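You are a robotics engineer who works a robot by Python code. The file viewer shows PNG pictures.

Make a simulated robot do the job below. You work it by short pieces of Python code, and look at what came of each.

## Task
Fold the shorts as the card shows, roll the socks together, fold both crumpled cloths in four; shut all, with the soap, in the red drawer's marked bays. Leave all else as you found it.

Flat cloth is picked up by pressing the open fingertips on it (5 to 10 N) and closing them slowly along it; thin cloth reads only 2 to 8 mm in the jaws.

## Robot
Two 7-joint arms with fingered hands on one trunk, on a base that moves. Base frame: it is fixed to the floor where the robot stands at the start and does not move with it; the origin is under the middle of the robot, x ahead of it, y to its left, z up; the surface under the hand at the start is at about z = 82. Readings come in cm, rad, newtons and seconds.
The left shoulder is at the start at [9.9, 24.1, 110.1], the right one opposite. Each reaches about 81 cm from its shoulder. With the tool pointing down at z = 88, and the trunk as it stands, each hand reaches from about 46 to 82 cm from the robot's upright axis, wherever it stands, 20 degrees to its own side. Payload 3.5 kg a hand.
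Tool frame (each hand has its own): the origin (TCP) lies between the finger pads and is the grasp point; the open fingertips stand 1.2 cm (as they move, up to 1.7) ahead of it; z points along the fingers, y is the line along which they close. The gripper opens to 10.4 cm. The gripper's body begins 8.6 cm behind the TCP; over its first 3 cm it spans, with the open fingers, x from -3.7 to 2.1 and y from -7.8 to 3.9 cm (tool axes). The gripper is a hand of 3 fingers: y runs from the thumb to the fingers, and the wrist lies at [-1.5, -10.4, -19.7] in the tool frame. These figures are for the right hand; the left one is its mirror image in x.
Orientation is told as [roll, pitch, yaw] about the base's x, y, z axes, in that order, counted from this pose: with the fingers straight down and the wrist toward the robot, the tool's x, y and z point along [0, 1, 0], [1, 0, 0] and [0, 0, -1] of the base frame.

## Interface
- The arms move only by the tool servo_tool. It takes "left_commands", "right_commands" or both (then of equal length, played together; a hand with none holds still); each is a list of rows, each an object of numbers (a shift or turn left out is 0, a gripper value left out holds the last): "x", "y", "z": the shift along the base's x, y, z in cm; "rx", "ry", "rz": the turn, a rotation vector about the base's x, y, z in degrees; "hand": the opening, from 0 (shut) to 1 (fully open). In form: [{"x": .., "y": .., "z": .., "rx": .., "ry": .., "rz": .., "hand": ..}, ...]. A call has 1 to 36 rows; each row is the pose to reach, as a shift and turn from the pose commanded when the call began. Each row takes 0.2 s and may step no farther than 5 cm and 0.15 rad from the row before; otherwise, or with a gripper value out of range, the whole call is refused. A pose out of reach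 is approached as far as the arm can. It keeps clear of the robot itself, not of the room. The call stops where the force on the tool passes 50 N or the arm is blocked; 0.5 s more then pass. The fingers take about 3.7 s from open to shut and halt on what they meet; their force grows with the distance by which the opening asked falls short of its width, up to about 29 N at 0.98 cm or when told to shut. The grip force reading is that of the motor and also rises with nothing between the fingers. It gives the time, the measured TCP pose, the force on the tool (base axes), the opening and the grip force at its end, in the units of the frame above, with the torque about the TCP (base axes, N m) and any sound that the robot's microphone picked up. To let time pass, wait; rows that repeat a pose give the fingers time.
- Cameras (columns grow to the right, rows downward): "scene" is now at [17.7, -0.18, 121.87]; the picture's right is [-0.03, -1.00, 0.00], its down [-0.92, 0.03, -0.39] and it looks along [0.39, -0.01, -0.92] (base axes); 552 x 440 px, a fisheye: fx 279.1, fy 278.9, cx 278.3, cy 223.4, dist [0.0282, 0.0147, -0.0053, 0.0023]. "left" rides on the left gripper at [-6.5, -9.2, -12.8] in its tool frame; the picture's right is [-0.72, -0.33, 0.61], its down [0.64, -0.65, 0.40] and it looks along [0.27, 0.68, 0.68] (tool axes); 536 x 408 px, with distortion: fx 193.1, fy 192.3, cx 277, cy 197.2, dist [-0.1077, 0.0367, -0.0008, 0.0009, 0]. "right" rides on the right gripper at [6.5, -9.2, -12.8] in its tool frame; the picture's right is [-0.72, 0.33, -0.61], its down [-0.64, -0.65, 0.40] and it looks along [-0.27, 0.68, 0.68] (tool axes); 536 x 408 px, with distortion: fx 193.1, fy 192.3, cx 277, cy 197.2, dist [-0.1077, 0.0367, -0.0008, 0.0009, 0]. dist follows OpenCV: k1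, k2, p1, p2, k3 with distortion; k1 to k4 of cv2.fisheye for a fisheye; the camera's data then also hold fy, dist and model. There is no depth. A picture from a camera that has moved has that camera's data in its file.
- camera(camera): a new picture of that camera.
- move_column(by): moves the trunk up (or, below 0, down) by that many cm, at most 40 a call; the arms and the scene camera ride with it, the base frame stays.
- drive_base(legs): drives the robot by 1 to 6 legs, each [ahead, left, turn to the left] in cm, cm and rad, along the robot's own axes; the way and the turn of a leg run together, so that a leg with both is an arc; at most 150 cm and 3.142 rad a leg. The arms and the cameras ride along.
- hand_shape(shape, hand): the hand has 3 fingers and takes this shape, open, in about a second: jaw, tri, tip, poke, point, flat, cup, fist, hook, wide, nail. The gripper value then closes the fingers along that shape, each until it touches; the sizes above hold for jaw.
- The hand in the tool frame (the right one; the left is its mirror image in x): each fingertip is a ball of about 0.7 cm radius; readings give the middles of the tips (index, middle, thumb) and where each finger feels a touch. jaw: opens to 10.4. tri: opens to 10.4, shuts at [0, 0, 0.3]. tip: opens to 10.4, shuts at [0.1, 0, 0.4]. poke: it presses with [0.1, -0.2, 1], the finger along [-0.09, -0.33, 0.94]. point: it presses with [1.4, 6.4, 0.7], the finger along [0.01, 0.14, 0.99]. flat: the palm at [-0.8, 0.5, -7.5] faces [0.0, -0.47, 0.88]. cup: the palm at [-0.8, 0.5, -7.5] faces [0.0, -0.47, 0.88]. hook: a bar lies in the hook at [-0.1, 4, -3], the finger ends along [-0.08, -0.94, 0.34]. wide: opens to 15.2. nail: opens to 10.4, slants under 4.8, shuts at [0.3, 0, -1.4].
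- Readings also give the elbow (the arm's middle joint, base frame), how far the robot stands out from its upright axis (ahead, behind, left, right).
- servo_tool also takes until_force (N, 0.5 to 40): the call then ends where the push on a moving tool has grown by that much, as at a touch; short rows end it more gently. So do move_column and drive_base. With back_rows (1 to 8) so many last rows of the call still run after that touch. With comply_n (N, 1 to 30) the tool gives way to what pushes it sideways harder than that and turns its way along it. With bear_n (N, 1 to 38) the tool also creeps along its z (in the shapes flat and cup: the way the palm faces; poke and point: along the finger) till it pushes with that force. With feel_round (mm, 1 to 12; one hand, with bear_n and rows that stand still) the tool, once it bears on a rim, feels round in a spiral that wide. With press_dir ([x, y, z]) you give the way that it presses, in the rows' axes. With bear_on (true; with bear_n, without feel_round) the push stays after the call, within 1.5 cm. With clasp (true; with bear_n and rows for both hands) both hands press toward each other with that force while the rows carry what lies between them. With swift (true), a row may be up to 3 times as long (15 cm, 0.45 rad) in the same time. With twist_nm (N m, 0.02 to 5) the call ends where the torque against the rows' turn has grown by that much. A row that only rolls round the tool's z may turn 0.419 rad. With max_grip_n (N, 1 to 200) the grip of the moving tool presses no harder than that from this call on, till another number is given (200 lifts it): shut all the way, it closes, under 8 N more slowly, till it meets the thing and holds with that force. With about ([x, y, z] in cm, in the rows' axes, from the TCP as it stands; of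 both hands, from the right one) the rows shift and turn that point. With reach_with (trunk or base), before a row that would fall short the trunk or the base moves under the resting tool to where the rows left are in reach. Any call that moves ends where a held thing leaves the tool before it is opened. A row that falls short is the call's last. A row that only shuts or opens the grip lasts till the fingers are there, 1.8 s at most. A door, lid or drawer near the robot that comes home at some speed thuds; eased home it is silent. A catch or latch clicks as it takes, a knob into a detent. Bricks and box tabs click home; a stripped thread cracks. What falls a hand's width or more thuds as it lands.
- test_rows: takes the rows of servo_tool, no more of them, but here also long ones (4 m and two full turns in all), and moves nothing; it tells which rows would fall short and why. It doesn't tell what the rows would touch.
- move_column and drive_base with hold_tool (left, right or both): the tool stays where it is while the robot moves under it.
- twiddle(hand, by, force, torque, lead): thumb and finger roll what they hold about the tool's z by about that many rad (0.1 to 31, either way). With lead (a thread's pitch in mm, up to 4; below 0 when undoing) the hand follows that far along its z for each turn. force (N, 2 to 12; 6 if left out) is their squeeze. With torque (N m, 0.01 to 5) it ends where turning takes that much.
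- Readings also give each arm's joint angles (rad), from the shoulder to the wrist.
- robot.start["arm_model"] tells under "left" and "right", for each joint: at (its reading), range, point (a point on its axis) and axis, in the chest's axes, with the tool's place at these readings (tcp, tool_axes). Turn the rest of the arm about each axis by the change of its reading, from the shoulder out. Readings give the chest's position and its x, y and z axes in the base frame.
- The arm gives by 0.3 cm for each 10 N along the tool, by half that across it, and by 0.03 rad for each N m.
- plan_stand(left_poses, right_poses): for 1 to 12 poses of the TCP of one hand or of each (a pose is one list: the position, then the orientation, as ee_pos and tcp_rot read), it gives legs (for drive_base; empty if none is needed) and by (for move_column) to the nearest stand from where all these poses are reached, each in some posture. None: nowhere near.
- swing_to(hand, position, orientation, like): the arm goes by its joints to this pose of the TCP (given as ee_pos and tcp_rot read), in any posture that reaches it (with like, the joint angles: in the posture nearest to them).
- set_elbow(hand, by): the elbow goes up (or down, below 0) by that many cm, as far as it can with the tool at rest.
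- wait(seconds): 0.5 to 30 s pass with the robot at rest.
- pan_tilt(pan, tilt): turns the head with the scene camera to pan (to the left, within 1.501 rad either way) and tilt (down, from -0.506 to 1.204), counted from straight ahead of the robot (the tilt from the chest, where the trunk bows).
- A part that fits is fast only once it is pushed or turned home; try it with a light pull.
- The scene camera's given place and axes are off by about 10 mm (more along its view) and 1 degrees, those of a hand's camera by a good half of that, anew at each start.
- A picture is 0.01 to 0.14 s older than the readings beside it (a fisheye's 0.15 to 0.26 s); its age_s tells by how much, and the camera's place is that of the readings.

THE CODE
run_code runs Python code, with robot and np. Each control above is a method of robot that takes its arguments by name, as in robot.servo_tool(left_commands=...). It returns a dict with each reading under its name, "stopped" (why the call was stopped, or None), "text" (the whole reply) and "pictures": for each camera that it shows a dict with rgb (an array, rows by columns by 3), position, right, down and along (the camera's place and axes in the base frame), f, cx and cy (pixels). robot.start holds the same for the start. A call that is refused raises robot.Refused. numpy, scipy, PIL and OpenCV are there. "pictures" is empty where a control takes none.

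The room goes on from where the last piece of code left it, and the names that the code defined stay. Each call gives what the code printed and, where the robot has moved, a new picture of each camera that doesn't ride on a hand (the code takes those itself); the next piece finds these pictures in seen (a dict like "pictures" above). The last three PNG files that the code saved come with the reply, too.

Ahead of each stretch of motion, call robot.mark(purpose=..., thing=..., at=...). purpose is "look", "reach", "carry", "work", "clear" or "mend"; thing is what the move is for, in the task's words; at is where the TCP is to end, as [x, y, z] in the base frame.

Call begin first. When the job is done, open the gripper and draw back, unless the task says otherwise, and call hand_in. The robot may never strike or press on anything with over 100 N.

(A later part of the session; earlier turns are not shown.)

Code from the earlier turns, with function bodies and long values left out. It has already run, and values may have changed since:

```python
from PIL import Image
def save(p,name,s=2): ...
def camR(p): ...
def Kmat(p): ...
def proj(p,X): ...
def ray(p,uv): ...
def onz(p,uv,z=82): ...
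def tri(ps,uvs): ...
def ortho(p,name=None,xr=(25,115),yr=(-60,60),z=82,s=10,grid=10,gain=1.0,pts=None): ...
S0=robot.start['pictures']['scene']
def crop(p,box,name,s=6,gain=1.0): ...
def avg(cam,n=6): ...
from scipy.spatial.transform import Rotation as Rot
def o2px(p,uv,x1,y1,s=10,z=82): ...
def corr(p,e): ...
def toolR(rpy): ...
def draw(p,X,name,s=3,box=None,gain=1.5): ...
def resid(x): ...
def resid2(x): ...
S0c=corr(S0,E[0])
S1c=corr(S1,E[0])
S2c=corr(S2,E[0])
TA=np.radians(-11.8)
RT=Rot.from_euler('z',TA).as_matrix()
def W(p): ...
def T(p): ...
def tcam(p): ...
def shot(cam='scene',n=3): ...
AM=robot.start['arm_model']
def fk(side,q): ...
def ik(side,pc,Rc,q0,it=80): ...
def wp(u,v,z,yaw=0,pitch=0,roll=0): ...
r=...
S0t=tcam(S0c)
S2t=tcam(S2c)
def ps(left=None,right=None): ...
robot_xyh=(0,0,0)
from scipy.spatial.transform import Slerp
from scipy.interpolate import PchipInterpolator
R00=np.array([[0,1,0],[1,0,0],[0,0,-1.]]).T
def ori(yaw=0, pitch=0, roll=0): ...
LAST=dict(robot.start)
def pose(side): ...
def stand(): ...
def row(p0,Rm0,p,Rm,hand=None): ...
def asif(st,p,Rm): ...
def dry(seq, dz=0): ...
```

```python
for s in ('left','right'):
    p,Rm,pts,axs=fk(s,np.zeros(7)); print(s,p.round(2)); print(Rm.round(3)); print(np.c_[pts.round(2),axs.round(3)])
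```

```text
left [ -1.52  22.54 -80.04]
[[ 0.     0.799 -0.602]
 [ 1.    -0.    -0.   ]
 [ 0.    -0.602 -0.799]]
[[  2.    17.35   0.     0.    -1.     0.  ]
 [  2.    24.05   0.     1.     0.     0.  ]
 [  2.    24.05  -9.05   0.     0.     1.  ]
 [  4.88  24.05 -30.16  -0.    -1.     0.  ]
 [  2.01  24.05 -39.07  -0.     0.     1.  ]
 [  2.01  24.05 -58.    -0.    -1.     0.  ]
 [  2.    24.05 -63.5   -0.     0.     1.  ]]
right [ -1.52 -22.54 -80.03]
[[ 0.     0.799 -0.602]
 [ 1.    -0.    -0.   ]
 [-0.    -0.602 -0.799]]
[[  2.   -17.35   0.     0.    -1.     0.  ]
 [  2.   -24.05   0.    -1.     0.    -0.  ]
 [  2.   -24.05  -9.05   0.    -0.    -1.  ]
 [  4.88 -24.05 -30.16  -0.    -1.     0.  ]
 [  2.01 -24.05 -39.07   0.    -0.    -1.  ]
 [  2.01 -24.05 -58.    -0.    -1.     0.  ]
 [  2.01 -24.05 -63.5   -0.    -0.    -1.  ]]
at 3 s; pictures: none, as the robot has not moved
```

```python
LO,HI=np.array(AM['left']['range']).T
e0=np.array([2.88,0,-30.16]); f0=np.array([-2.87,0,-27.84]); Rt0=np.array([[0,.7986,-.6018],[1,0,0],[0,-.6018,-.7986]])
import warnings; warnings.filterwarnings('ignore')
PSI=np.radians(np.arange(-180,180,5.))
_q4=np.linspace(0.2,2.52,400); _d=np.array([np.linalg.norm(e0+Rot.from_euler('y',-a).apply(f0)) for a in _q4])
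def wrap(a): return (a+np.pi)%(2*np.pi)-np.pi
def aik(side,pc,Rc,fam=-1):
    sg=1 if side=='left' else -1; S=np.array([2,24.05*sg,0]); Rw=Rc@Rt0.T
    w=pc-Rw@np.array([-3.53,-1.51*sg,-22.04])-S; d=np.linalg.norm(w)
    if d>_d.max()-.3 or d<_d.min(): return None
    q4=np.interp(-d,-_d,_q4); R4=Rot.from_euler('y',-q4); wl=e0+R4.apply(f0)
    def fr(a,b):
        a=a/np.linalg.norm(a); b=b-a*(a@b); b/=np.linalg.norm(b); return np.c_[a,b,np.cross(a,b)]
    R0=Rot.from_matrix(fr(w,np.array([0,0,-1.]))@fr(wl,e0).T)
    Rs=Rot.from_rotvec(np.outer(PSI*sg,w/d))*R0
    a=Rs.as_euler('YXZ'); q1=-a[:,0]; q2=sg*a[:,1]; q3=sg*a[:,2]
    b=((Rs*R4).inv()*Rot.from_matrix(Rw)).as_euler('ZYZ')
    if fam>0: b=np.c_[wrap(b[:,0]+np.pi),-b[:,1],wrap(b[:,2]+np.pi)]
    Q=np.c_[q1,q2,q3,np.full(len(PSI),q4),sg*b[:,0],-b[:,1],sg*b[:,2]]
    mar=np.minimum(Q-LO,HI-Q); mar[:,3]=np.minimum(HI[3]-q4,9)
    return Q,mar.min(1),Rs.apply(e0)+S,w+S,d
def chest(st=None,dz=0,model=None):
    c=stand(); cp=T(LAST['chest position']); cR=RT.T@np.array(LAST['chest axes']).T
    if st is not None:
        Rz=Rot.from_euler('z',st[2]-c[2],degrees=True).as_matrix(); cp=Rz@(cp-[c[0],c[1],0])+[st[0],st[1],0]; cR=Rz@cR
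    return cp+[0,0,dz],cR
def boxd(P):  # distance of chest-frame points to the body
    P=np.atleast_2d(P); a=np.maximum(np.abs(P-[0,0,-16])-[11,16,22],0); d1=np.linalg.norm(a,axis=1)
    return np.minimum(d1,np.linalg.norm(P-[3,0,18],axis=1)-12)
def score(side,p,Rm,st=None,dz=0,fam=-1,full=False):
    cp,cR=chest(st,dz); pc=cR.T@(np.asarray(p,float)-cp); o=aik(side,pc,cR.T@Rm,fam)
    if o is None: return (-9,None,None) if full else -9
    Q,m,el,w,d=o; elw=el@cR.T+cp
    body=np.minimum(np.minimum(boxd(el),boxd((el+w)/2)),min(boxd(w)[0],boxd((w+pc)/2)[0]))-6
    room=np.minimum(66.5-elw[:,1]-7,np.where(elw[:,0]>26,elw[:,2]-82-7,9))
    sc=np.minimum.reduce([m,body/15,room/15,np.full(len(m),(57.5-d)/10)])
    i=np.argmax(sc+1e-3*m)
    return (sc[i],Q[i],elw[i]) if full else sc[i]
for s,f in (('left',-1),('right',1)):
    p,Rm=pose(s); cp,cR=chest(); Q,m,el,w,d=aik(s,cR.T@(p-cp),cR.T@Rm,f); i=np.argmin(np.abs(Q-LAST[s+'_joint angles']).sum(1)); print(Q[i].round(2),LAST[s+'_joint angles'],np.degrees(PSI[i]))
import itertools
res=[]
for dz in (0,8,16):
  for th in (30,45,60,75):
    for v0 in (-24,-16,-8,0):
        u0=min(13,39-np.sqrt(max(30.5**2-(v0+33)**2,0))); a=(u0,v0,th)
        sl={y:min(score('left',p,ori(y),a,dz) for p in [(39.5,4,82.7),(39.5,2,96),(39.5,10,104)]) for y in (-90,-45,0,45,90)}
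        sr={y:min(score('right',p,ori(y),a,dz) for p in [(82,16.5,82.7),(82,13,94)]) for y in (0,45,90)}
        if max(sl.values())>0 and max(sr.values())>0: print(dz,th,v0,round(u0),{k:round(float(v),2) for k,v in sl.items()},{k:round(float(v),2) for k,v in sr.items()})
```

```text
[ 0.72  0.95 -0.22  2.33  0.87 -1.74  0.72] [0.742, 0.99, -0.257, 2.33, 0.888, -1.703, 0.75] 50.0
[ 1.71  0.84 -1.18  2.24 -2.05  1.71 -1.87] [1.731, 0.845, -1.203, 2.239, -2.044, 1.695, -1.866] 80.0
0 30 -8 13 {-90: 0.33, -45: -0.03, 0: -0.35, 45: -0.7, 90: -0.38} {0: 0.28, 45: 0.43, 90: -9.0}
0 30 0 13 {-90: 0.1, -45: -0.3, 0: -0.79, 45: -0.72, 90: -0.26} {0: 0.64, 45: 0.87, 90: 0.27}
0 45 -16 13 {-90: 0.55, -45: 0.25, 0: -0.16, 45: -0.39, 90: -0.18} {0: 0.35, 45: 0.56, 90: 0.07}
0 45 -8 13 {-90: 0.33, -45: -0.07, 0: -0.47, 45: -0.65, 90: -0.32} {0: 0.59, 45: 0.89, 90: 0.48}
0 60 -24 10 {-90: 0.31, -45: 0.53, 0: 0.26, 45: 0.07, 90: 0.02} {0: 0.16, 45: 0.37, 90: -9.0}
0 60 -16 13 {-90: 0.3, -45: 0.25, 0: -0.15, 45: -0.34, 90: -0.25} {0: 0.52, 45: 0.84, 90: 0.57}
0 60 -8 13 {-90: 0.14, -45: -0.04, 0: -0.45, 45: -0.46, 90: -0.35} {0: 0.46, 45: 0.69, 90: 0.87}
0 75 -24 10 {-90: -9.0, -45: 0.18, 0: 0.22, 45: -0.09, 90: -0.25} {0: 0.53, 45: 0.79, 90: 0.24}
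0 75 -16 13 {-90: -0.04, -45: 0.18, 0: -0.18, 45: -0.38, 90: -0.33} {0: 0.41, 45: 0.65, 90: 0.72}
8 30 -8 13 {-90: 0.32, -45: 0.02, 0: -9.0, 45: -0.4, 90: -0.23} {0: 0.11, 45: 0.26, 90: -9.0}
8 30 0 13 {-90: 0.29, -45: -0.15, 0: -0.4, 45: -0.4, 90: -0.26} {0: 0.63, 45: 0.68, 90: 0.1}
8 45 -16 13 {-90: 0.59, -45: 0.25, 0: 0.01, 45: -0.26, 90: -0.13} {0: 0.18, 45: 0.38, 90: -9.0}
8 45 -8 13 {-90: 0.44, -45: 0.15, 0: -0.36, 45: -0.4, 90: -0.28} {0: 0.63, 45: 0.85, 90: 0.31}
8 45 0 13 {-90: 0.11, -45: -0.22, 0: -0.4, 45: -0.4, 90: -0.44} {0: 0.61, 45: 0.75, 90: 0.61}
8 60 -24 10 {-90: 0.29, -45: 0.54, 0: 0.48, 45: 0.17, 90: 0.0} {0: -0.01, 45: 0.2, 90: -9.0}
8 60 -16 13 {-90: 0.3, -45: 0.46, 0: -0.01, 45: -0.38, 90: -0.29} {0: 0.61, 45: 0.88, 90: 0.39}
8 60 -8 13 {-90: 0.14, -45: 0.07, 0: -0.4, 45: -0.4, 90: -0.38} {0: 0.57, 45: 0.69, 90: 0.72}
8 75 -24 10 {-90: -9.0, -45: 0.17, 0: 0.22, 45: -0.03, 90: -0.26} {0: 0.48, 45: 0.6, 90: 0.07}
8 75 -16 13 {-90: -0.04, -45: 0.17, 0: -0.13, 45: -0.4, 90: -0.36} {0: 0.51, 45: 0.72, 90: 0.68}
16 30 0 13 {-90: 0.32, -45: -0.03, 0: -0.4, 45: -0.4, 90: -0.23} {0: 0.33, 45: 0.38, 90: -9.0}
16 45 -16 13 {-90: 0.6, -45: 0.32, 0: 0.1, 45: -0.14, 90: -0.01} {0: -9.0, 45: 0.1, 90: -9.0}
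16 45 -8 13 {-90: 0.45, -45: 0.25, 0: -0.24, 45: -0.4, 90: -0.28} {0: 0.44, 45: 0.54, 90: 0.03}
16 45 0 13 {-90: 0.23, -45: -0.1, 0: -0.4, 45: -0.4, 90: -0.37} {0: 0.71, 45: 0.83, 90: 0.31}
16 60 -16 13 {-90: 0.29, -45: 0.48, 0: 0.11, 45: -0.26, 90: -0.23} {0: 0.46, 45: 0.6, 90: 0.1}
16 60 -8 13 {-90: 0.15, -45: 0.19, 0: -0.34, 45: -0.4, 90: -0.31} {0: 0.69, 45: 0.77, 90: 0.42}
16 75 -24 10 {-90: -9.0, -45: 0.12, 0: 0.24, 45: 0.05, 90: -0.22} {0: 0.19, 45: 0.31, 90: -9.0}
16 75 -16 13 {-90: -0.1, -45: 0.19, 0: -0.01, 45: -0.4, 90: -0.26} {0: 0.71, 45: 0.8, 90: 0.38}
at 3 s; pictures: none, as the robot has not moved
```

```python
Lp=[(39.5,4.2,90),(39.5,4.2,82.9),(39.5,3,95),(39.5,0,107),(39.5,16,108),(39.5,32,100),(39.5,45,84)]
Rp=[(82.2,16.5,90),(82.2,16.5,82.9),(82,14,91),(81.5,9,98),(81.5,16,99),(82,25,93),(82.2,33,84)]
for a in [(13,-9,48),(13,-6,48),(13,-8,55),(13,-5,40)]:
    print(a)
    print(' L',[round(float(score('left',p,ori(-90),a)),2) for p in Lp])
    for y in (60,75,90): print(' R',y,[round(float(score('right',p,ori(y),a)),2) for p in Rp])
    print(dry([(a,(p,ori(-90)),None) for p in Lp])[:400])
a=(13,-8,50)
for p in Lp: s,q,el=score('left',p,ori(-90),a,full=True); print(q.round(2),el.round(0))
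for p in Rp[:5]: s,q,el=score('right',p,ori(75),a,full=True); print(q.round(2),el.round(0))
```

```text
(13, -9, 48)
 L [0.46, 0.46, 0.43, 0.11, 0.49, 0.43, 0.07]
 R 60 [1.02, 0.96, 0.99, 0.88, 0.91, 0.54, -0.04]
 R 75 [0.82, 0.76, 0.95, 0.91, 0.83, 0.37, -9.0]
 R 90 [0.58, 0.52, 0.7, 0.84, 0.59, 0.15, -9.0]
every row is in reach
(13, -6, 48)
 L [0.38, 0.39, 0.29, 0.04, 0.49, 0.45, 0.29]
 R 60 [0.98, 1.02, 0.91, 0.83, 0.87, 0.72, 0.16]
 R 75 [0.96, 0.9, 1.01, 0.86, 0.89, 0.54, 0.01]
 R 90 [0.71, 0.65, 0.82, 0.84, 0.72, 0.31, -9.0]
every row is in reach
(13, -8, 55)
 L [0.29, 0.29, 0.26, 0.06, 0.46, 0.39, -9.0]
 R 60 [0.91, 0.95, 0.85, 0.77, 0.87, 0.86, 0.3]
 R 75 [1.03, 1.02, 0.96, 0.83, 0.86, 0.68, 0.15]
 R 90 [0.83, 0.77, 0.94, 0.8, 0.84, 0.44, -9.0]
left hand would fall short: row 7 (row 7: the arm is stretched; short by 1.4 cm and 0.0 rad; the last pose is in reach with the trunk moved by -15.0 cm; with reach_with the robot looks for a place from which the rows are in reach)
(13, -5, 40)
 L [0.45, 0.52, 0.3, -0.04, 0.45, 0.49, 0.53]
 R 60 [0.93, 0.87, 1.03, 0.91, 0.91, 0.47, -9.0]
 R 75 [0.72, 0.67, 0.85, 0.89, 0.73, 0.29, -9.0]
 R 90 [0.48, 0.42, 0.6, 0.77, 0.49, 0.06, -9.0]
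every row is in reach
[ 1.79 -0.01 -1.58  1.84  1.96 -1.04 -0.7 ] [ 23.  36. 110.]
[ 1.48 -0.   -1.55  1.81  1.67 -1.16 -0.71] [ 22.  35. 101.]
[ 2.   -0.04 -1.58  1.83  2.17 -0.98 -0.72] [ 23.  35. 116.]
[ 2.29 -0.1  -1.43  1.66  2.48 -1.09 -0.73] [ 23.  31. 124.]
[ 2.05  0.18 -1.29  1.58  2.36 -1.49 -0.9 ] [ 18.  39. 118.]
[ 2.03  0.37 -1.63  1.34  2.42 -1.58 -1.45] [ 13.  42. 117.]
[ 1.81  0.2  -2.01  0.63  2.5  -1.65 -2.1 ] [ 18.  40. 109.]
[ 1.67  1.06 -1.4   1.4   1.58 -0.98 -0.13] [ 68. -19. 108.]
[ 1.45  1.03 -1.29  1.36  1.51 -0.87 -0.17] [ 68. -19. 105.]
[ 1.7   1.14 -1.42  1.47  1.61 -0.99 -0.14] [ 68. -21. 109.]
[ 1.9   1.28 -1.46  1.56  1.7  -1.15 -0.16] [ 67. -25. 112.]
[ 1.98  1.06 -1.56  1.4   1.7  -1.12 -0.11] [ 68. -19. 113.]
at 3 s; pictures: scene
```

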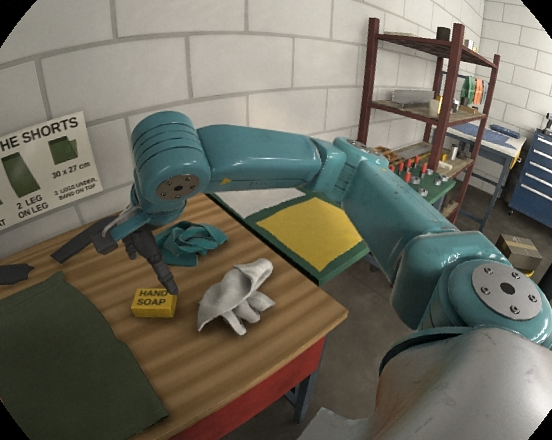

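```python
def upd(r):
    if 'left_ee_pos' in r: LAST.update({k:v for k,v in r.items() if k!='pictures'})
    return r
def ypr(Rm): 
    e=Rot.from_matrix(Rm@R00.T).as_euler('ZYX',degrees=True); return (round(e[0]),round(-e[1]),round(e[2]))
def rep(r=None,sides=('left','right')):
    if r is not None: print('t',r.get('time_s'),'stopped:',r.get('stopped'))
    for s in sides:
        p,Rm=pose(s); print(' ',s,p.round(2),ypr(Rm),'F',T(LAST[s+'_contact_force']).round(1),'open',LAST[s+'_opening'],'grip',LAST[s+'_finger_force'],'elb',T(LAST[s+'_elbow']).round(0),'q',np.round(LAST[s+'_joint angles'],2))
    if r is not None:
        ex=[l for l in r['text'].split('\n') if not l.startswith(('time_s','left_ee','left_tcp','left_contact_force:','left_torque','left_opening','left_finger_force','left_shape','left_fingertips','left_joint','left_elbow','right_ee','right_tcp','right_contact_force:','right_torque','right_opening','right_finger_force','right_shape','right_fingertips','right_joint','right_elbow','trunk travel','robot x','stands out','chest ','head pan'))]
        if ex: print('  #',' | '.join(ex))
def leg(c,t):
    d=Rot.from_euler('z',-c[2],degrees=True).apply([t[0]-c[0],t[1]-c[1],0])[:2]; w=np.radians(t[2]-c[2])
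    if abs(w)>1e-3: d=np.linalg.solve(np.array([[np.sin(w),np.cos(w)-1],[1-np.cos(w),np.sin(w)]])/w,d)
    return [float(d[0]),float(d[1]),float(w)]
def drive(*ts,**kw):
    c=stand(); legs=[]
    for t in ts: legs.append(leg(c,t)); c=t
    r=upd(robot.drive_base(legs=legs,**kw)); print('stand',stand().round(1)); return r
def mark(purpose,thing,p=None):
    if p is None: robot.mark(purpose=purpose,thing=thing)
    else: robot.mark(purpose=purpose,thing=thing,at=[float(x) for x in W(p)])
def look(p):
    cp,cR=chest(); d=np.asarray(p,float)-(cp+[0,0,16]); pan=np.arctan2(d[1],d[0])-np.radians(stand()[2]); tilt=np.arctan2(-d[2],np.hypot(d[0],d[1]))
    return upd(robot.pan_tilt(pan=float(np.clip(pan,-1.5,1.5)),tilt=float(np.clip(tilt,-.5,1.2))))
def top(name='o.png',p=None,xr=(25,110),yr=(-42,70),s=10,z=82.1,gain=1.4,grid=10,pts=None):
    if p is None: p=shot()
    ortho(p,name,xr=xr,yr=yr,s=s,z=z,gain=gain,grid=grid,pts=pts); return p
mark('reach','the shorts',(39.5,4.2,83))
r=drive((13,-8,48)); rep(r)
look((55,18,82)); print(LAST['chest position'],LAST['head pan, tilt'],LAST['stands out'])
P=top()
```

```text
stand [13.2 -8.3 48.2]
t 5.4 stopped: None
  left [22.52 47.5  91.5 ] (48, 0, 0) F [ 0.4  0.3 -0.5] open 10.36 grip 0.0 elb [-9. 40. 97.] q [ 0.74  0.99 -0.26  2.33  0.89 -1.7   0.75]
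  right [59.24 17.38 98.06] (48, 0, 0) F [0.2 0.1 0.7] open 10.36 grip 0.0 elb [ 68. -14. 110.] q [ 1.73  0.84 -1.2   2.24 -2.04  1.7  -1.87]
[17.84, -5.86, 110.55] [-0.335, 0.82] [57.0, 24.0, 57.0, 52.0]
at 7 s; pictures: scene, o.png
```

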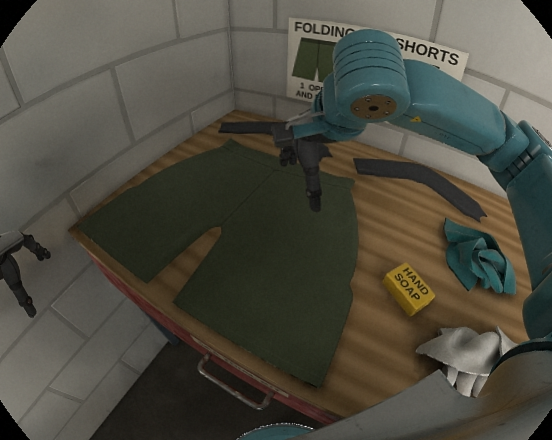

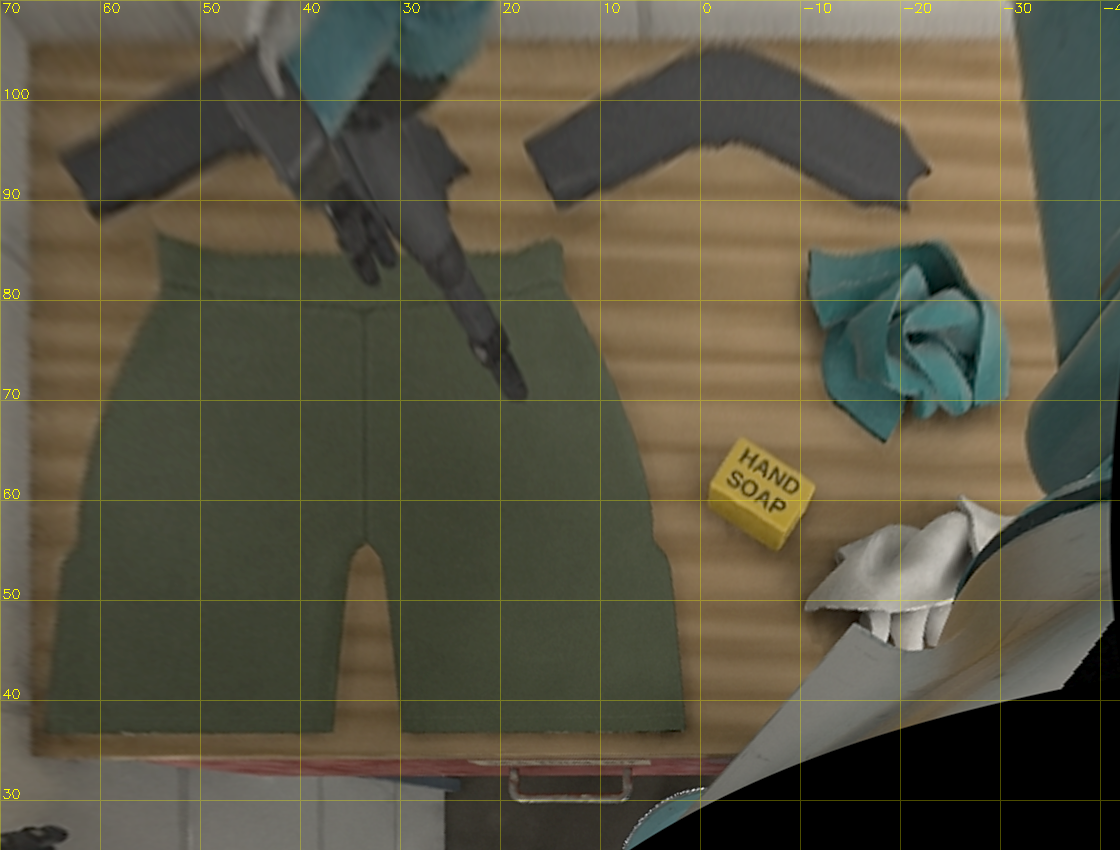

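```python
def plan(side,wps,n,ts):
    p0,Rm0=pose(side) if CMD.get(side) is None else CMD[side]
    P=np.array([p0]+[np.asarray(w[0],float) for w in wps]); Rs=[Rm0]
    for w in wps: Rs.append(w[1] if len(w)>1 and w[1] is not None else Rs[-1])
    hs=[HAND[side]]
    for w in wps: hs.append(w[2] if len(w)>2 and w[2] is not None else hs[-1])
    fp=PchipInterpolator(ts,P); sl=Slerp(ts,Rot.from_matrix(Rs))
    s=np.arange(1,n+1)/n; s=(0.55*s+0.45*(3*s*s-2*s**3))*ts[-1]; s[-1]=ts[-1]
    return [(fp(x),sl(min(x,ts[-1])).as_matrix(),float(np.interp(x,ts,hs))) for x in s]
CMD={'left':None,'right':None}; HAND={'left':1.0,'right':1.0}
def go(left=None,right=None,v=3.5,w=7.,hold=0,test=False,quiet=False,**kw):
    # waypoints (pos, R, hand) in the table frame; v cm/row, w deg/row
    H={s:x for s,x in (('left',left),('right',right)) if x is not None}
    m=len(next(iter(H.values()))); seg=np.full(m,0.2)
    for s,wps in H.items():
        p,Rm=pose(s) if CMD[s] is None else CMD[s]
        for i,q in enumerate(wps):
            R2=q[1] if len(q)>1 and q[1] is not None else Rm
            seg[i]=max(seg[i],np.linalg.norm(np.asarray(q[0])-p)/v,np.degrees(Rot.from_matrix(R2@Rm.T).magnitude())/w); p=np.asarray(q[0],float); Rm=R2
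    ts=np.r_[0,np.cumsum(seg)]; n=max(1,int(np.ceil(ts[-1]))); lim=3 if kw.get('swift') else 1
    while True:
        tr={s:plan(s,wps,n,ts) for s,wps in H.items()}; ok=True
        for s,t in tr.items():
            a=[(pose(s) if CMD[s] is None else CMD[s])]+t
            for x,y in zip(a[:-1],a[1:]):
                if np.linalg.norm(x[0]-y[0])>4.85*lim or Rot.from_matrix(x[1]@y[1].T).magnitude()>0.145*lim: ok=False
        if ok: break
        n+=1
    for s in tr: tr[s]+= [tr[s][-1]]*hold
    n+=hold
    if test:
        idx=np.unique(np.linspace(0,n-1,min(n,30)).round().astype(int))
        args={s+'_commands':[row(*(pose(s) if CMD[s] is None else CMD[s]),t[i][0],t[i][1]) for i in idx] for s,t in tr.items()}
        t=robot.test_rows(**args)['text']; t=' | '.join(l for l in t.split('\n') if 'fingertips' not in l); print(n,'rows:',t); return 'every row' in t
    for k in range(0,n,36):
        args={s+'_commands':[row(*(pose(s) if CMD[s] is None else CMD[s]),*x) for x in t[k:k+36]] for s,t in tr.items()}
        r=upd(robot.servo_tool(**args,**kw))
        for s,t in tr.items():
            e=t[min(k+35,n-1)]; HAND[s]=e[2]; CMD[s]=None
        if r['stopped']: break
    if not quiet: rep(r,tuple(H))
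    return r
def swing(side,p,Rm,like=None):
    e=Rot.from_matrix(RT@Rm@R00.T).as_euler('xyz'); kw={}
    if like is not None: kw['like']=[float(x) for x in like]
    r=upd(robot.swing_to(hand=side,position=[float(x) for x in W(p)],orientation=[float(x) for x in e],**kw)); CMD[side]=None; rep(r,(side,)); return r
print(go(right=[((82.2,16.5,90),ori(80))],test=True))
s,q,el=score('right',(82.2,16.5,92),ori(80),full=True); print(s,q.round(2),el.round())
mark('reach','the shorts',(82.2,16.5,92))
swing('right',(82.2,16.5,92),ori(80),q)
```

```text
7 rows: right hand would fall short: row 6, 7 (row 6: joint 7 at its end (1 is at the shoulder); short by 2.7 cm and 0.07 rad; another posture of the arm reaches the last pose; with reach_with the robot looks for a place from which the rows are in reach)
False
0.8097602834400561 [ 1.84  1.   -1.59  1.32  1.76 -0.97 -0.28] [ 68. -18. 111.]
t 11.7 stopped: None
  right [82.21 16.54 91.98] (80, 0, 0) F [-0.   0.1  0.2] open 10.36 grip 0.1 elb [ 68. -18. 110.] q [ 1.78  1.   -1.5   1.31  1.72 -1.01 -0.28]
at 12 s; pictures: scene
```

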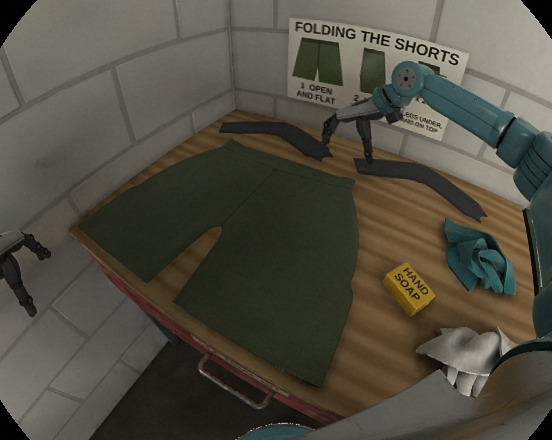

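```python
Lw=[((42,30,91),ori(-25),0.7),((39.5,4.4,86.5),ori(-90),0.42)]
Rw=[((82.2,16.5,90),ori(82),0.7),((82.2,16.6,87.5),ori(85),0.45)]
if go(left=Lw,right=Rw,test=True):
    mark('reach','the shorts',(39.5,4.4,86.5))
    go(left=Lw,right=Rw)
def tips(side):
    p,Rm=pose(side); return p+np.array(LAST[side+'_fingertips'])@Rm.T
def hv(side,name,s=2,X=None,gain=1.5,p=None):
    if p is None: p=shot(side)
    im=draw(p,X if X is not None else np.zeros((0,3)),name,s=s,gain=gain); return p
tl=tips('left'); tr=tips('right'); print(tl.round(1),tr.round(1))
PL=hv('left','l.png',X=np.c_[tl[:,:2],[82.2]*3]); PR=hv('right','r.png',X=np.c_[tr[:,:2],[82.2]*3])
a=ortho(PL,xr=(30,52),yr=(-8,16),s=25,z=82.2,gain=1.5,grid=2,pts=tl); b=ortho(PR,xr=(72,94),yr=(4,28),s=25,z=82.2,gain=1.5,grid=2,pts=tr)
Image.fromarray(np.hstack([a,b])).save('o.png')
```

```text
21 rows: every row is in reach
t 16.4 stopped: None
  left [39.55  4.39 86.48] (-90, 0, 0) F [0.7 0.5 0.4] open 4.42 grip 0.1 elb [22. 32. 95.] q [ 1.23 -0.05 -1.22  1.86  1.48 -1.54 -0.64]
  right [82.16 16.58 87.58] (85, 0, 0) F [0.  0.  1.1] open 4.73 grip 0.0 elb [ 68. -18. 108.] q [ 1.68  0.98 -1.47  1.26  1.77 -0.95 -0.44]
  # left joints allow a turn about the tool's z of: [1.222, -0.524] | right joints allow a turn about the tool's z of: [2.618, -0.698]
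[[38.9  1.5 86.1]
 [40.6  1.6 86.1]
 [39.5  7.4 86.1]] [[81.8 19.7 87.2]
 [83.5 19.6 87.1]
 [81.9 13.3 87.3]]
at 16 s; pictures: scene, l.png, r.png, o.png
```

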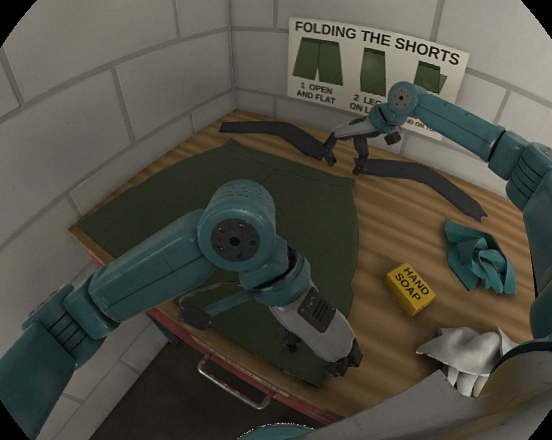

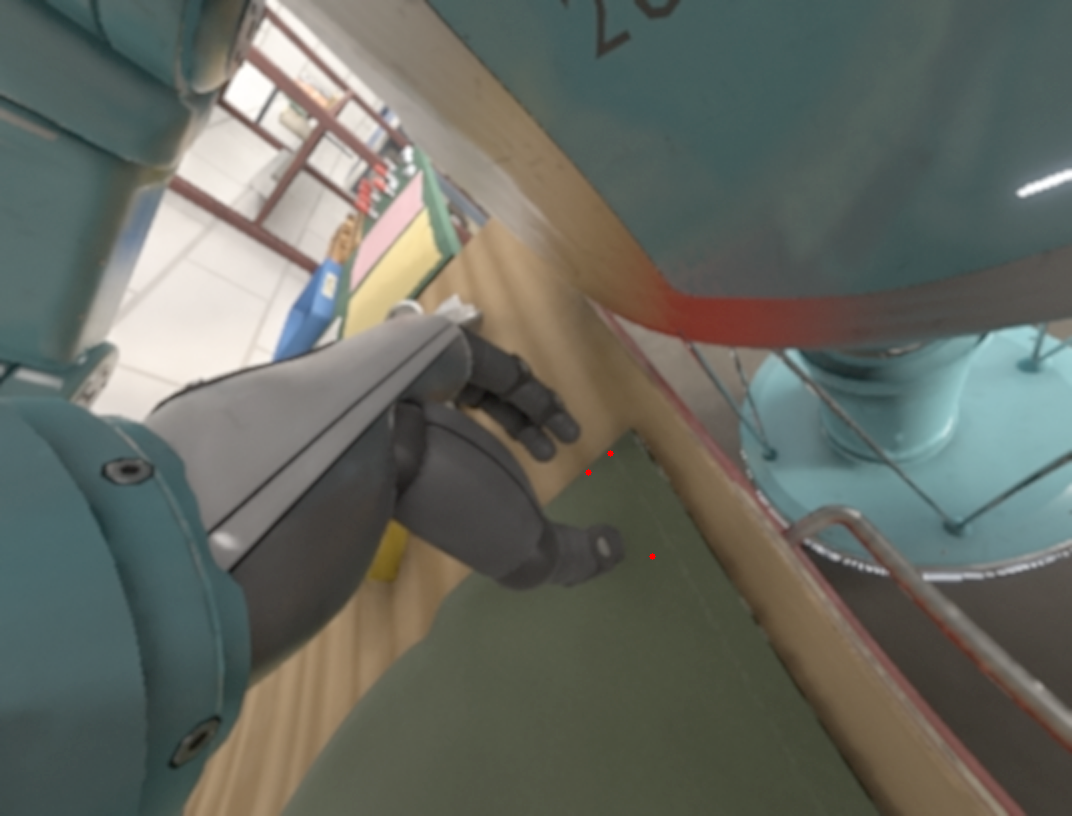

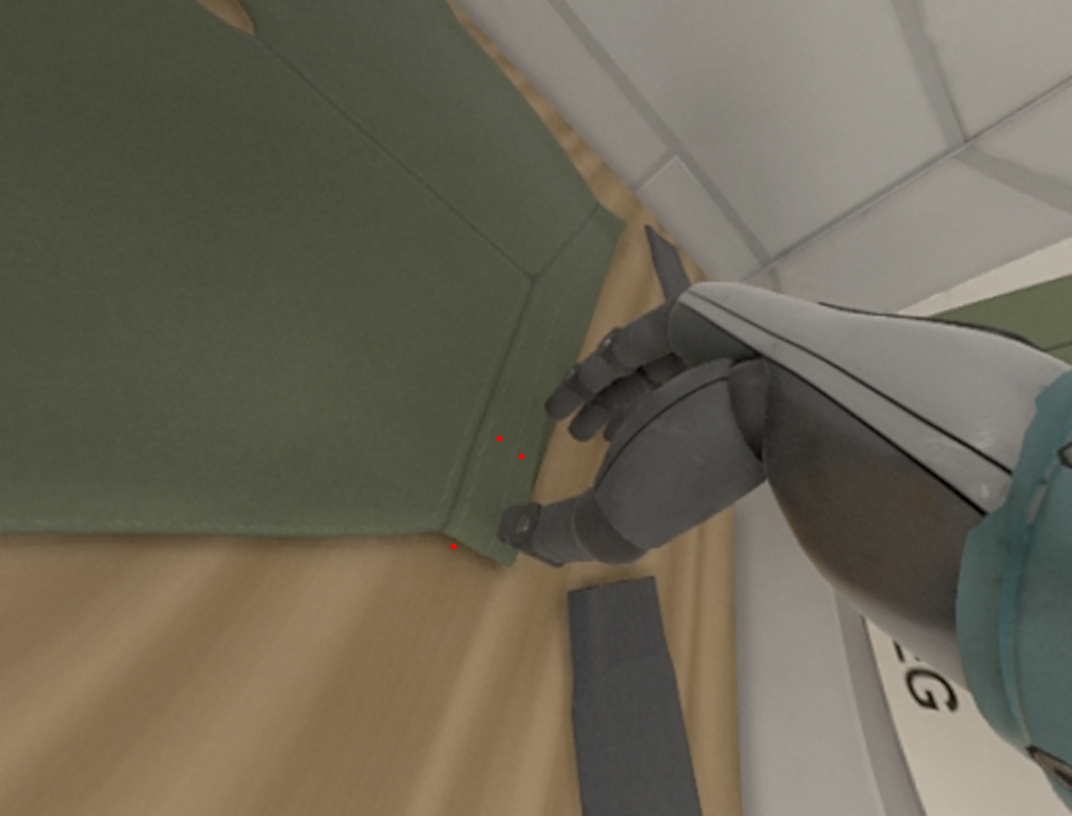

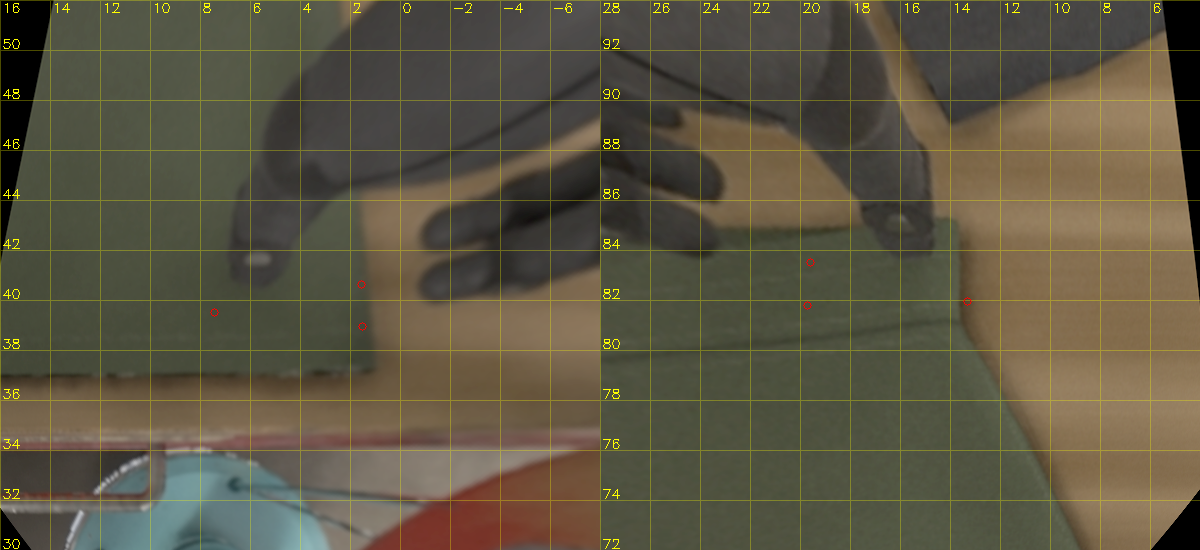

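```python
def pinch(sides,n=6,still=3,step=0.05,to=0.,hold=3,**kw):
    m=int(np.ceil(max(HAND[s]-to for s in sides)/step)); args={}
    for s in sides:
        h=HAND[s]; args[s+'_commands']=[{'hand':h}]*still+[{'hand':float(h+(to-h)*(i+1)/m)} for i in range(m)]+[{'hand':to}]*hold; HAND[s]=to
    r=upd(robot.servo_tool(**args,bear_n=n,**kw)); rep(r,sides); return r
mark('reach','the shorts',(39.5,4.6,83.2))
go(left=[((39.4,4.6,83.6),)],right=[((82.4,16.1,83.7),)],v=1.5)
pinch(('left','right'),still=4)
def both(name='h.png',box=(150,130,390,340),s=3,gain=1.5):
    global PL,PR
    PL=shot('left'); PR=shot('right')
    a=draw(PL,np.zeros((0,3)),None,s=s,box=(190,120,410,340),gain=gain); b=draw(PR,np.zeros((0,3)),None,s=s,box=(160,120,380,340),gain=gain)
    Image.fromarray(np.hstack([a,b])).save(name)
both()
```

```text
t 17.5 stopped: None
  left [39.35  4.64 83.62] (-90, 0, 0) F [0.7 0.1 0.6] open 4.4 grip 0.0 elb [21. 33. 95.] q [ 1.23  0.   -1.3   1.85  1.48 -1.45 -0.68]
  right [82.46 16.05 83.61] (85, 0, 0) F [-0.3  1.   0.9] open 4.73 grip 0.0 elb [ 68. -18. 106.] q [ 1.59  0.97 -1.48  1.23  1.78 -0.88 -0.5 ]
  # left joints allow a turn about the tool's z of: [1.222, -0.524] | right joints allow a turn about the tool's z of: [2.618, -0.698]
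t 23.4 stopped: None
  left [39.37  4.57 83.2 ] (-90, 0, 0) F [2.2 1.1 5.2] open 0.7 grip 28.7 elb [21. 33. 94.] q [ 1.22  0.   -1.31  1.85  1.47 -1.44 -0.7 ]
  right [82.52 16.14 83.3 ] (85, 0, 0) F [ 0.9 -0.9  6.4] open 0.59 grip 28.9 elb [ 68. -18. 106.] q [ 1.58  0.97 -1.47  1.22  1.78 -0.87 -0.51]
  # left_mean force: [1.05, 0.08, 5.34] | right_mean force: [-0.83, 0.3, 5.37] | left joints allow a turn about the tool's z of: [1.222, -0.524] | right joints allow a turn about the tool's z of: [2.618, -0.698]
at 23 s; pictures: scene, h.png
```

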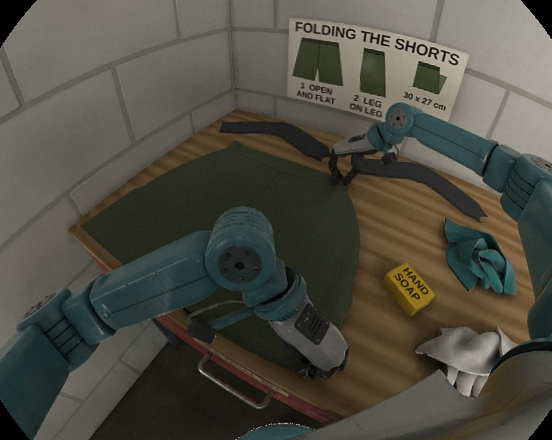

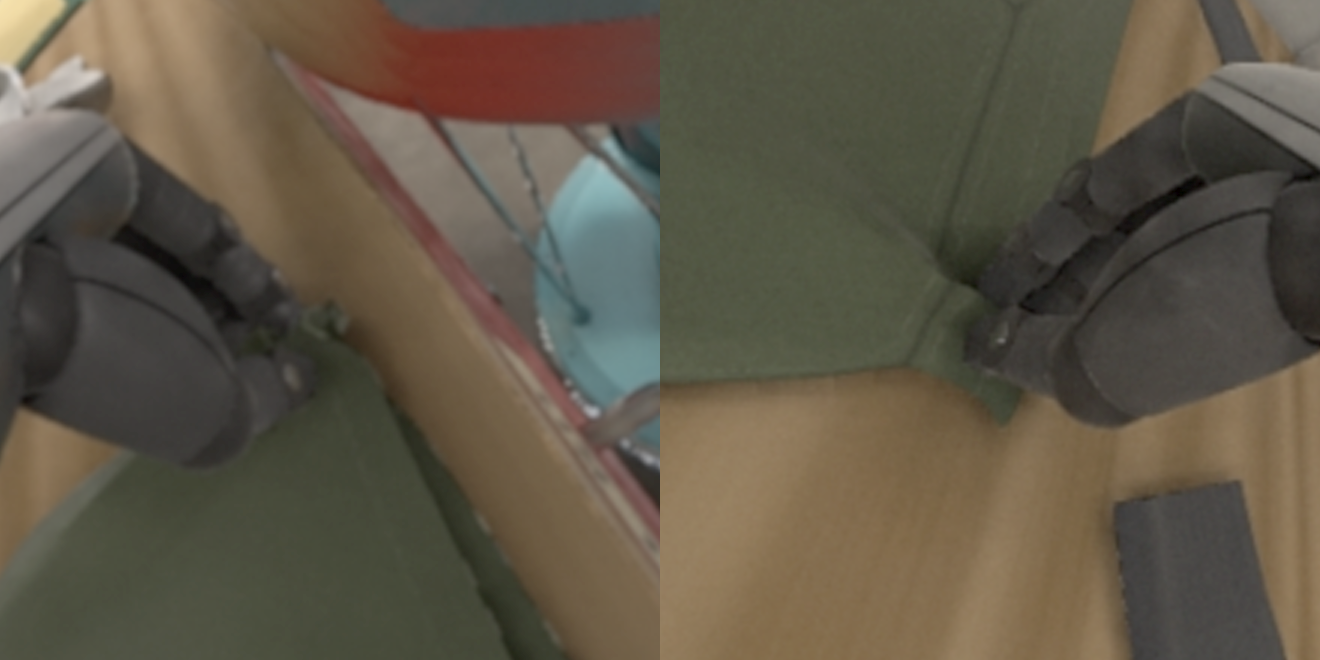

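```python
Lw=[((39.7,3,93),),((40,0,105),)]; Rw=[((82.2,13,91),),((81.5,8,98),)]
if go(left=Lw,right=Rw,test=True):
    mark('work','the shorts',(40,0,105))
    go(left=Lw,right=Rw,v=2.2)
P=top(); PL=hv('left','l.png'); PR=hv('right','r.png')
```

```text
7 rows: every row is in reach
t 26.2 stopped: None
  left [4.0000e+01 5.0000e-02 1.0475e+02] (-90, 0, 0) F [ 1.5  0.5 -1.6] open 0.68 grip 28.9 elb [ 25.  33. 119.] q [ 2.06 -0.11 -1.31  1.72  2.2  -1.19 -0.56]
  right [81.39  7.92 97.59] (85, 0, 0) F [-0.8 -0.1 -0.4] open 0.55 grip 29.3 elb [ 67. -25. 111.] q [ 1.83  1.23 -1.38  1.48  1.81 -1.2  -0.41]
  # left joints allow a turn about the tool's z of: [0.873, -0.873] | right joints allow a turn about the tool's z of: [3.142, -1.222]
at 27 s; pictures: scene, o.png, l.png, r.png
```

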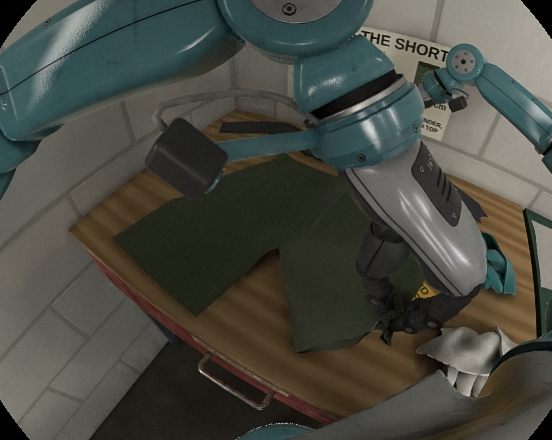

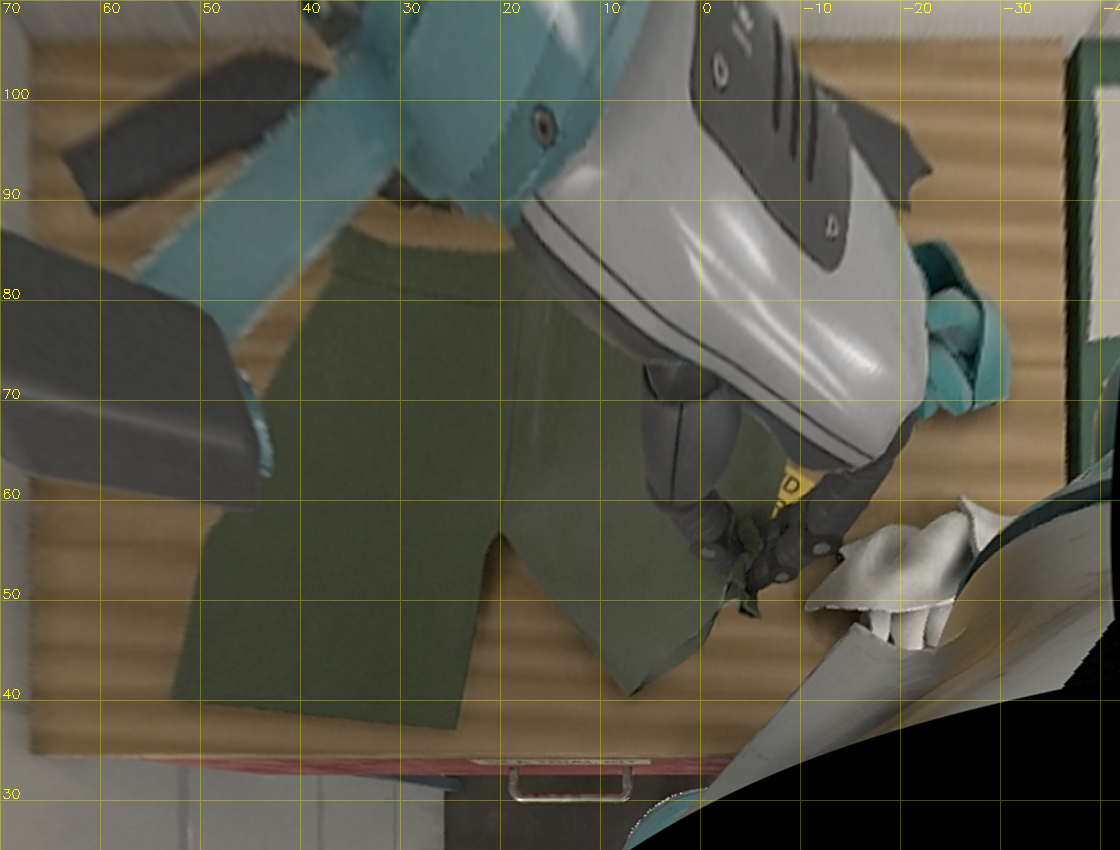

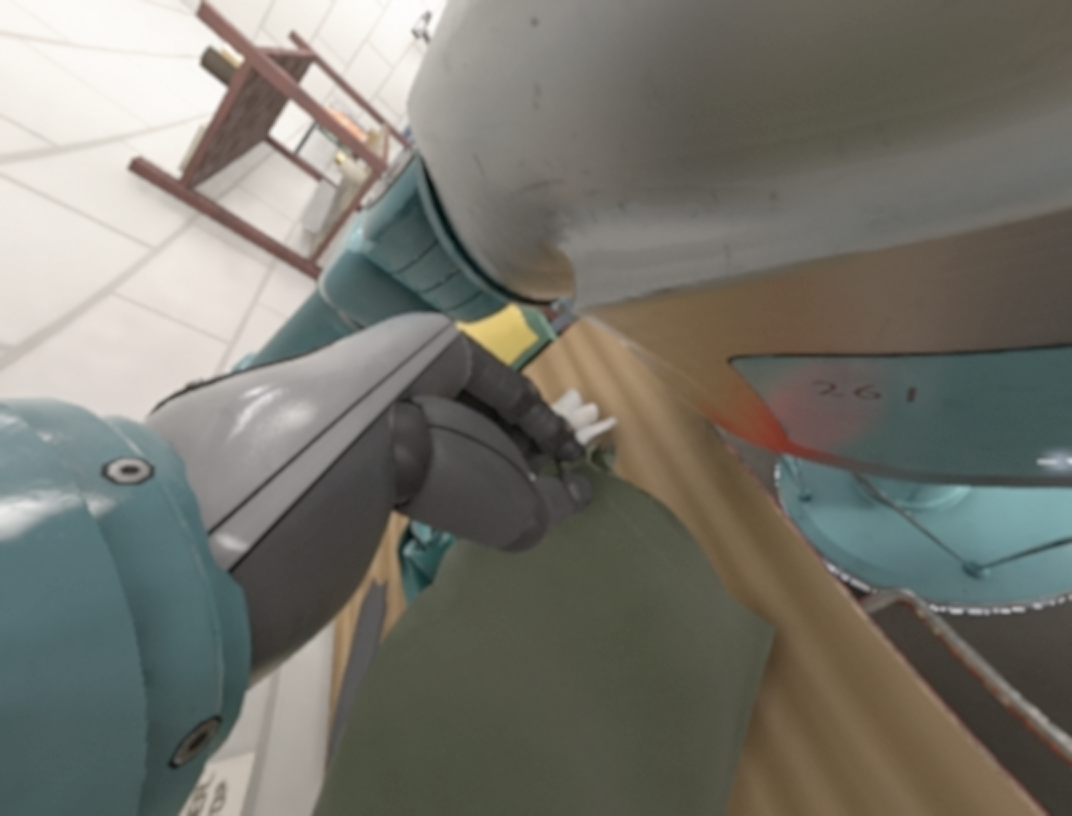

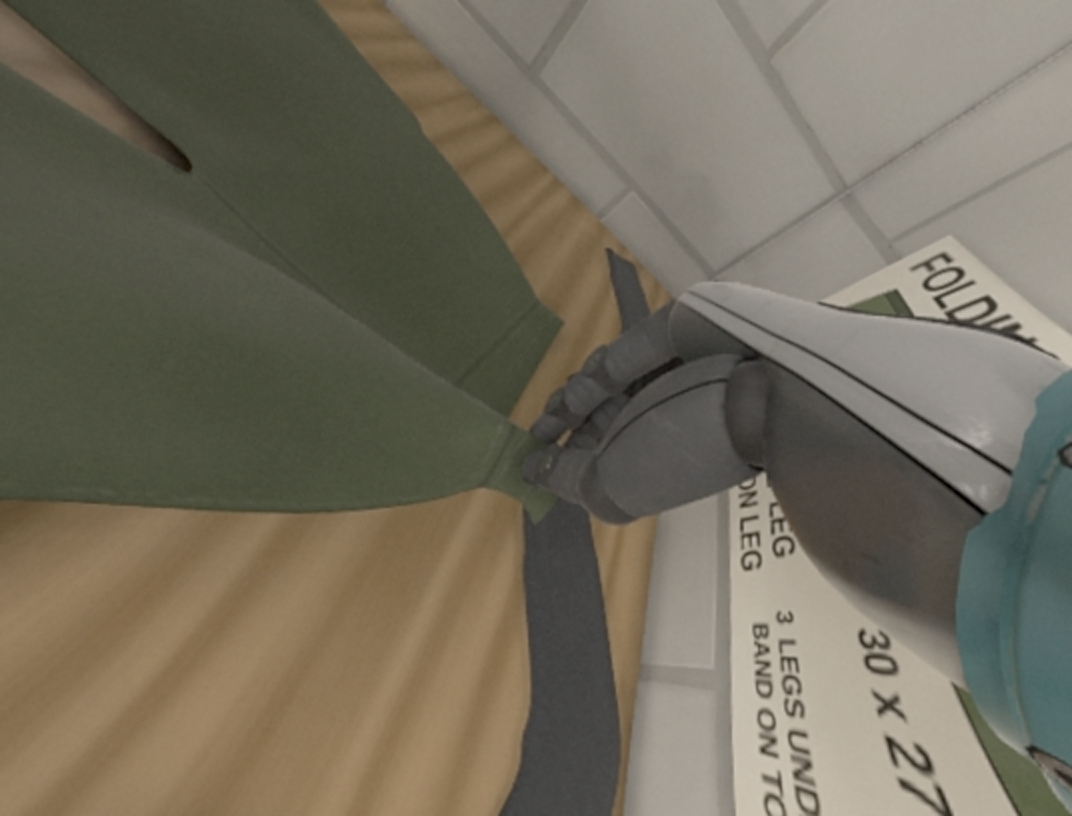

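```python
st2=(13.2,1.0,48.2)
Lw=[((40.7,23,105),ori(-93)),((41.3,37,96),ori(-95)),((41.8,45.5,88),ori(-96))]
Rw=[((82,22,95.5),ori(82,-8)),((83,27,91),ori(80,-18)),((83.4,30.2,87.5),ori(79,-25))]
print([round(float(score('left',*w,st2)),2) for w in Lw],[round(float(score('right',*w,st2)),2) for w in Rw], score('right',(83.5,32,84),ori(79,-25),st2))
print(dry([(st2,a,b) for a,b in zip(Lw+[((41.8,47.5,84.5),ori(-96))],Rw+[((83.5,32,84.5),ori(79,-25))])]))
```

```text
[0.55, 0.5, 0.45] [0.76, 0.24, -9.0] -9
right hand would fall short: row 3, 4 (row 3: the arm is stretched; short by 0.8 cm and 0.017 rad; the last pose is in reach with the trunk moved by -5.0 cm; with reach_with the robot looks for a place from which the rows are in reach)
at 27 s; pictures: scene
```

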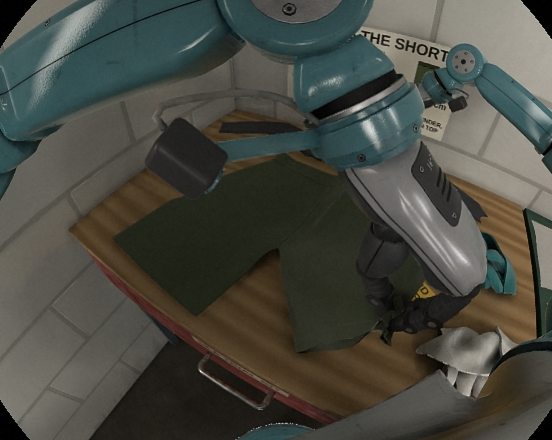

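```python
st2=(13,5,48)
Lw=[((40.7,27,103),ori(-93)),((41.3,38,95),ori(-95)),((41.8,45.5,88),ori(-96))]
Rw=[((82,24,94.5),ori(81,-8)),((83,27.5,91),ori(79,-16)),((83.4,30.2,87.5),ori(77,-22))]
t=dry([(st2,a,b) for a,b in zip(Lw+[((41.8,47.5,84.5),ori(-96))],Rw+[((83.5,32.5,84.5),ori(77,-22))])]); print(t)
if 'every' in t:
    mark('work','the shorts',(41.8,45.5,88))
    r=drive(st2); rep(r)
    if not r['stopped']: go(left=Lw,right=Rw,v=2.5)
    P=top(); PL=hv('left','l.png'); PR=hv('right','r.png')
```

```text
every row is in reach
stand [13.3  4.9 48.2]
t 28.3 stopped: None
  left [ 39.8   12.9  104.75] (-90, 0, 0) F [ 0.6  0.1 -0.3] open 0.66 grip 29.4 elb [ 25.  46. 119.] q [ 2.06 -0.11 -1.31  1.72  2.2  -1.19 -0.56]
  right [81.23 20.62 97.67] (85, 0, 0) F [-1.2 -0.7 -0.3] open 0.55 grip 29.0 elb [ 67. -13. 111.] q [ 1.83  1.23 -1.38  1.48  1.81 -1.2  -0.41]
t 32.4 stopped: None
  left [41.81 45.58 87.96] (-96, 0, 0) F [ 1.8 -0.7 -0.4] open 0.66 grip 29.3 elb [ 16.  55. 107.] q [ 1.68  0.32 -1.47  1.23  2.09 -1.62 -1.58]
  right [83.34 30.24 87.47] (77, -22, 0) F [-1.7  1.3  0. ] open 0.44 grip 28.8 elb [ 66.   6. 110.] q [ 1.76  0.6  -1.51  0.74  1.61 -1.34 -0.38]
  # left joints allow a turn about the tool's z of: [1.571, -4.189] | right joints allow a turn about the tool's z of: [1.745, -0.175]
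at 33 s; pictures: scene, o.png, l.png, r.png
```

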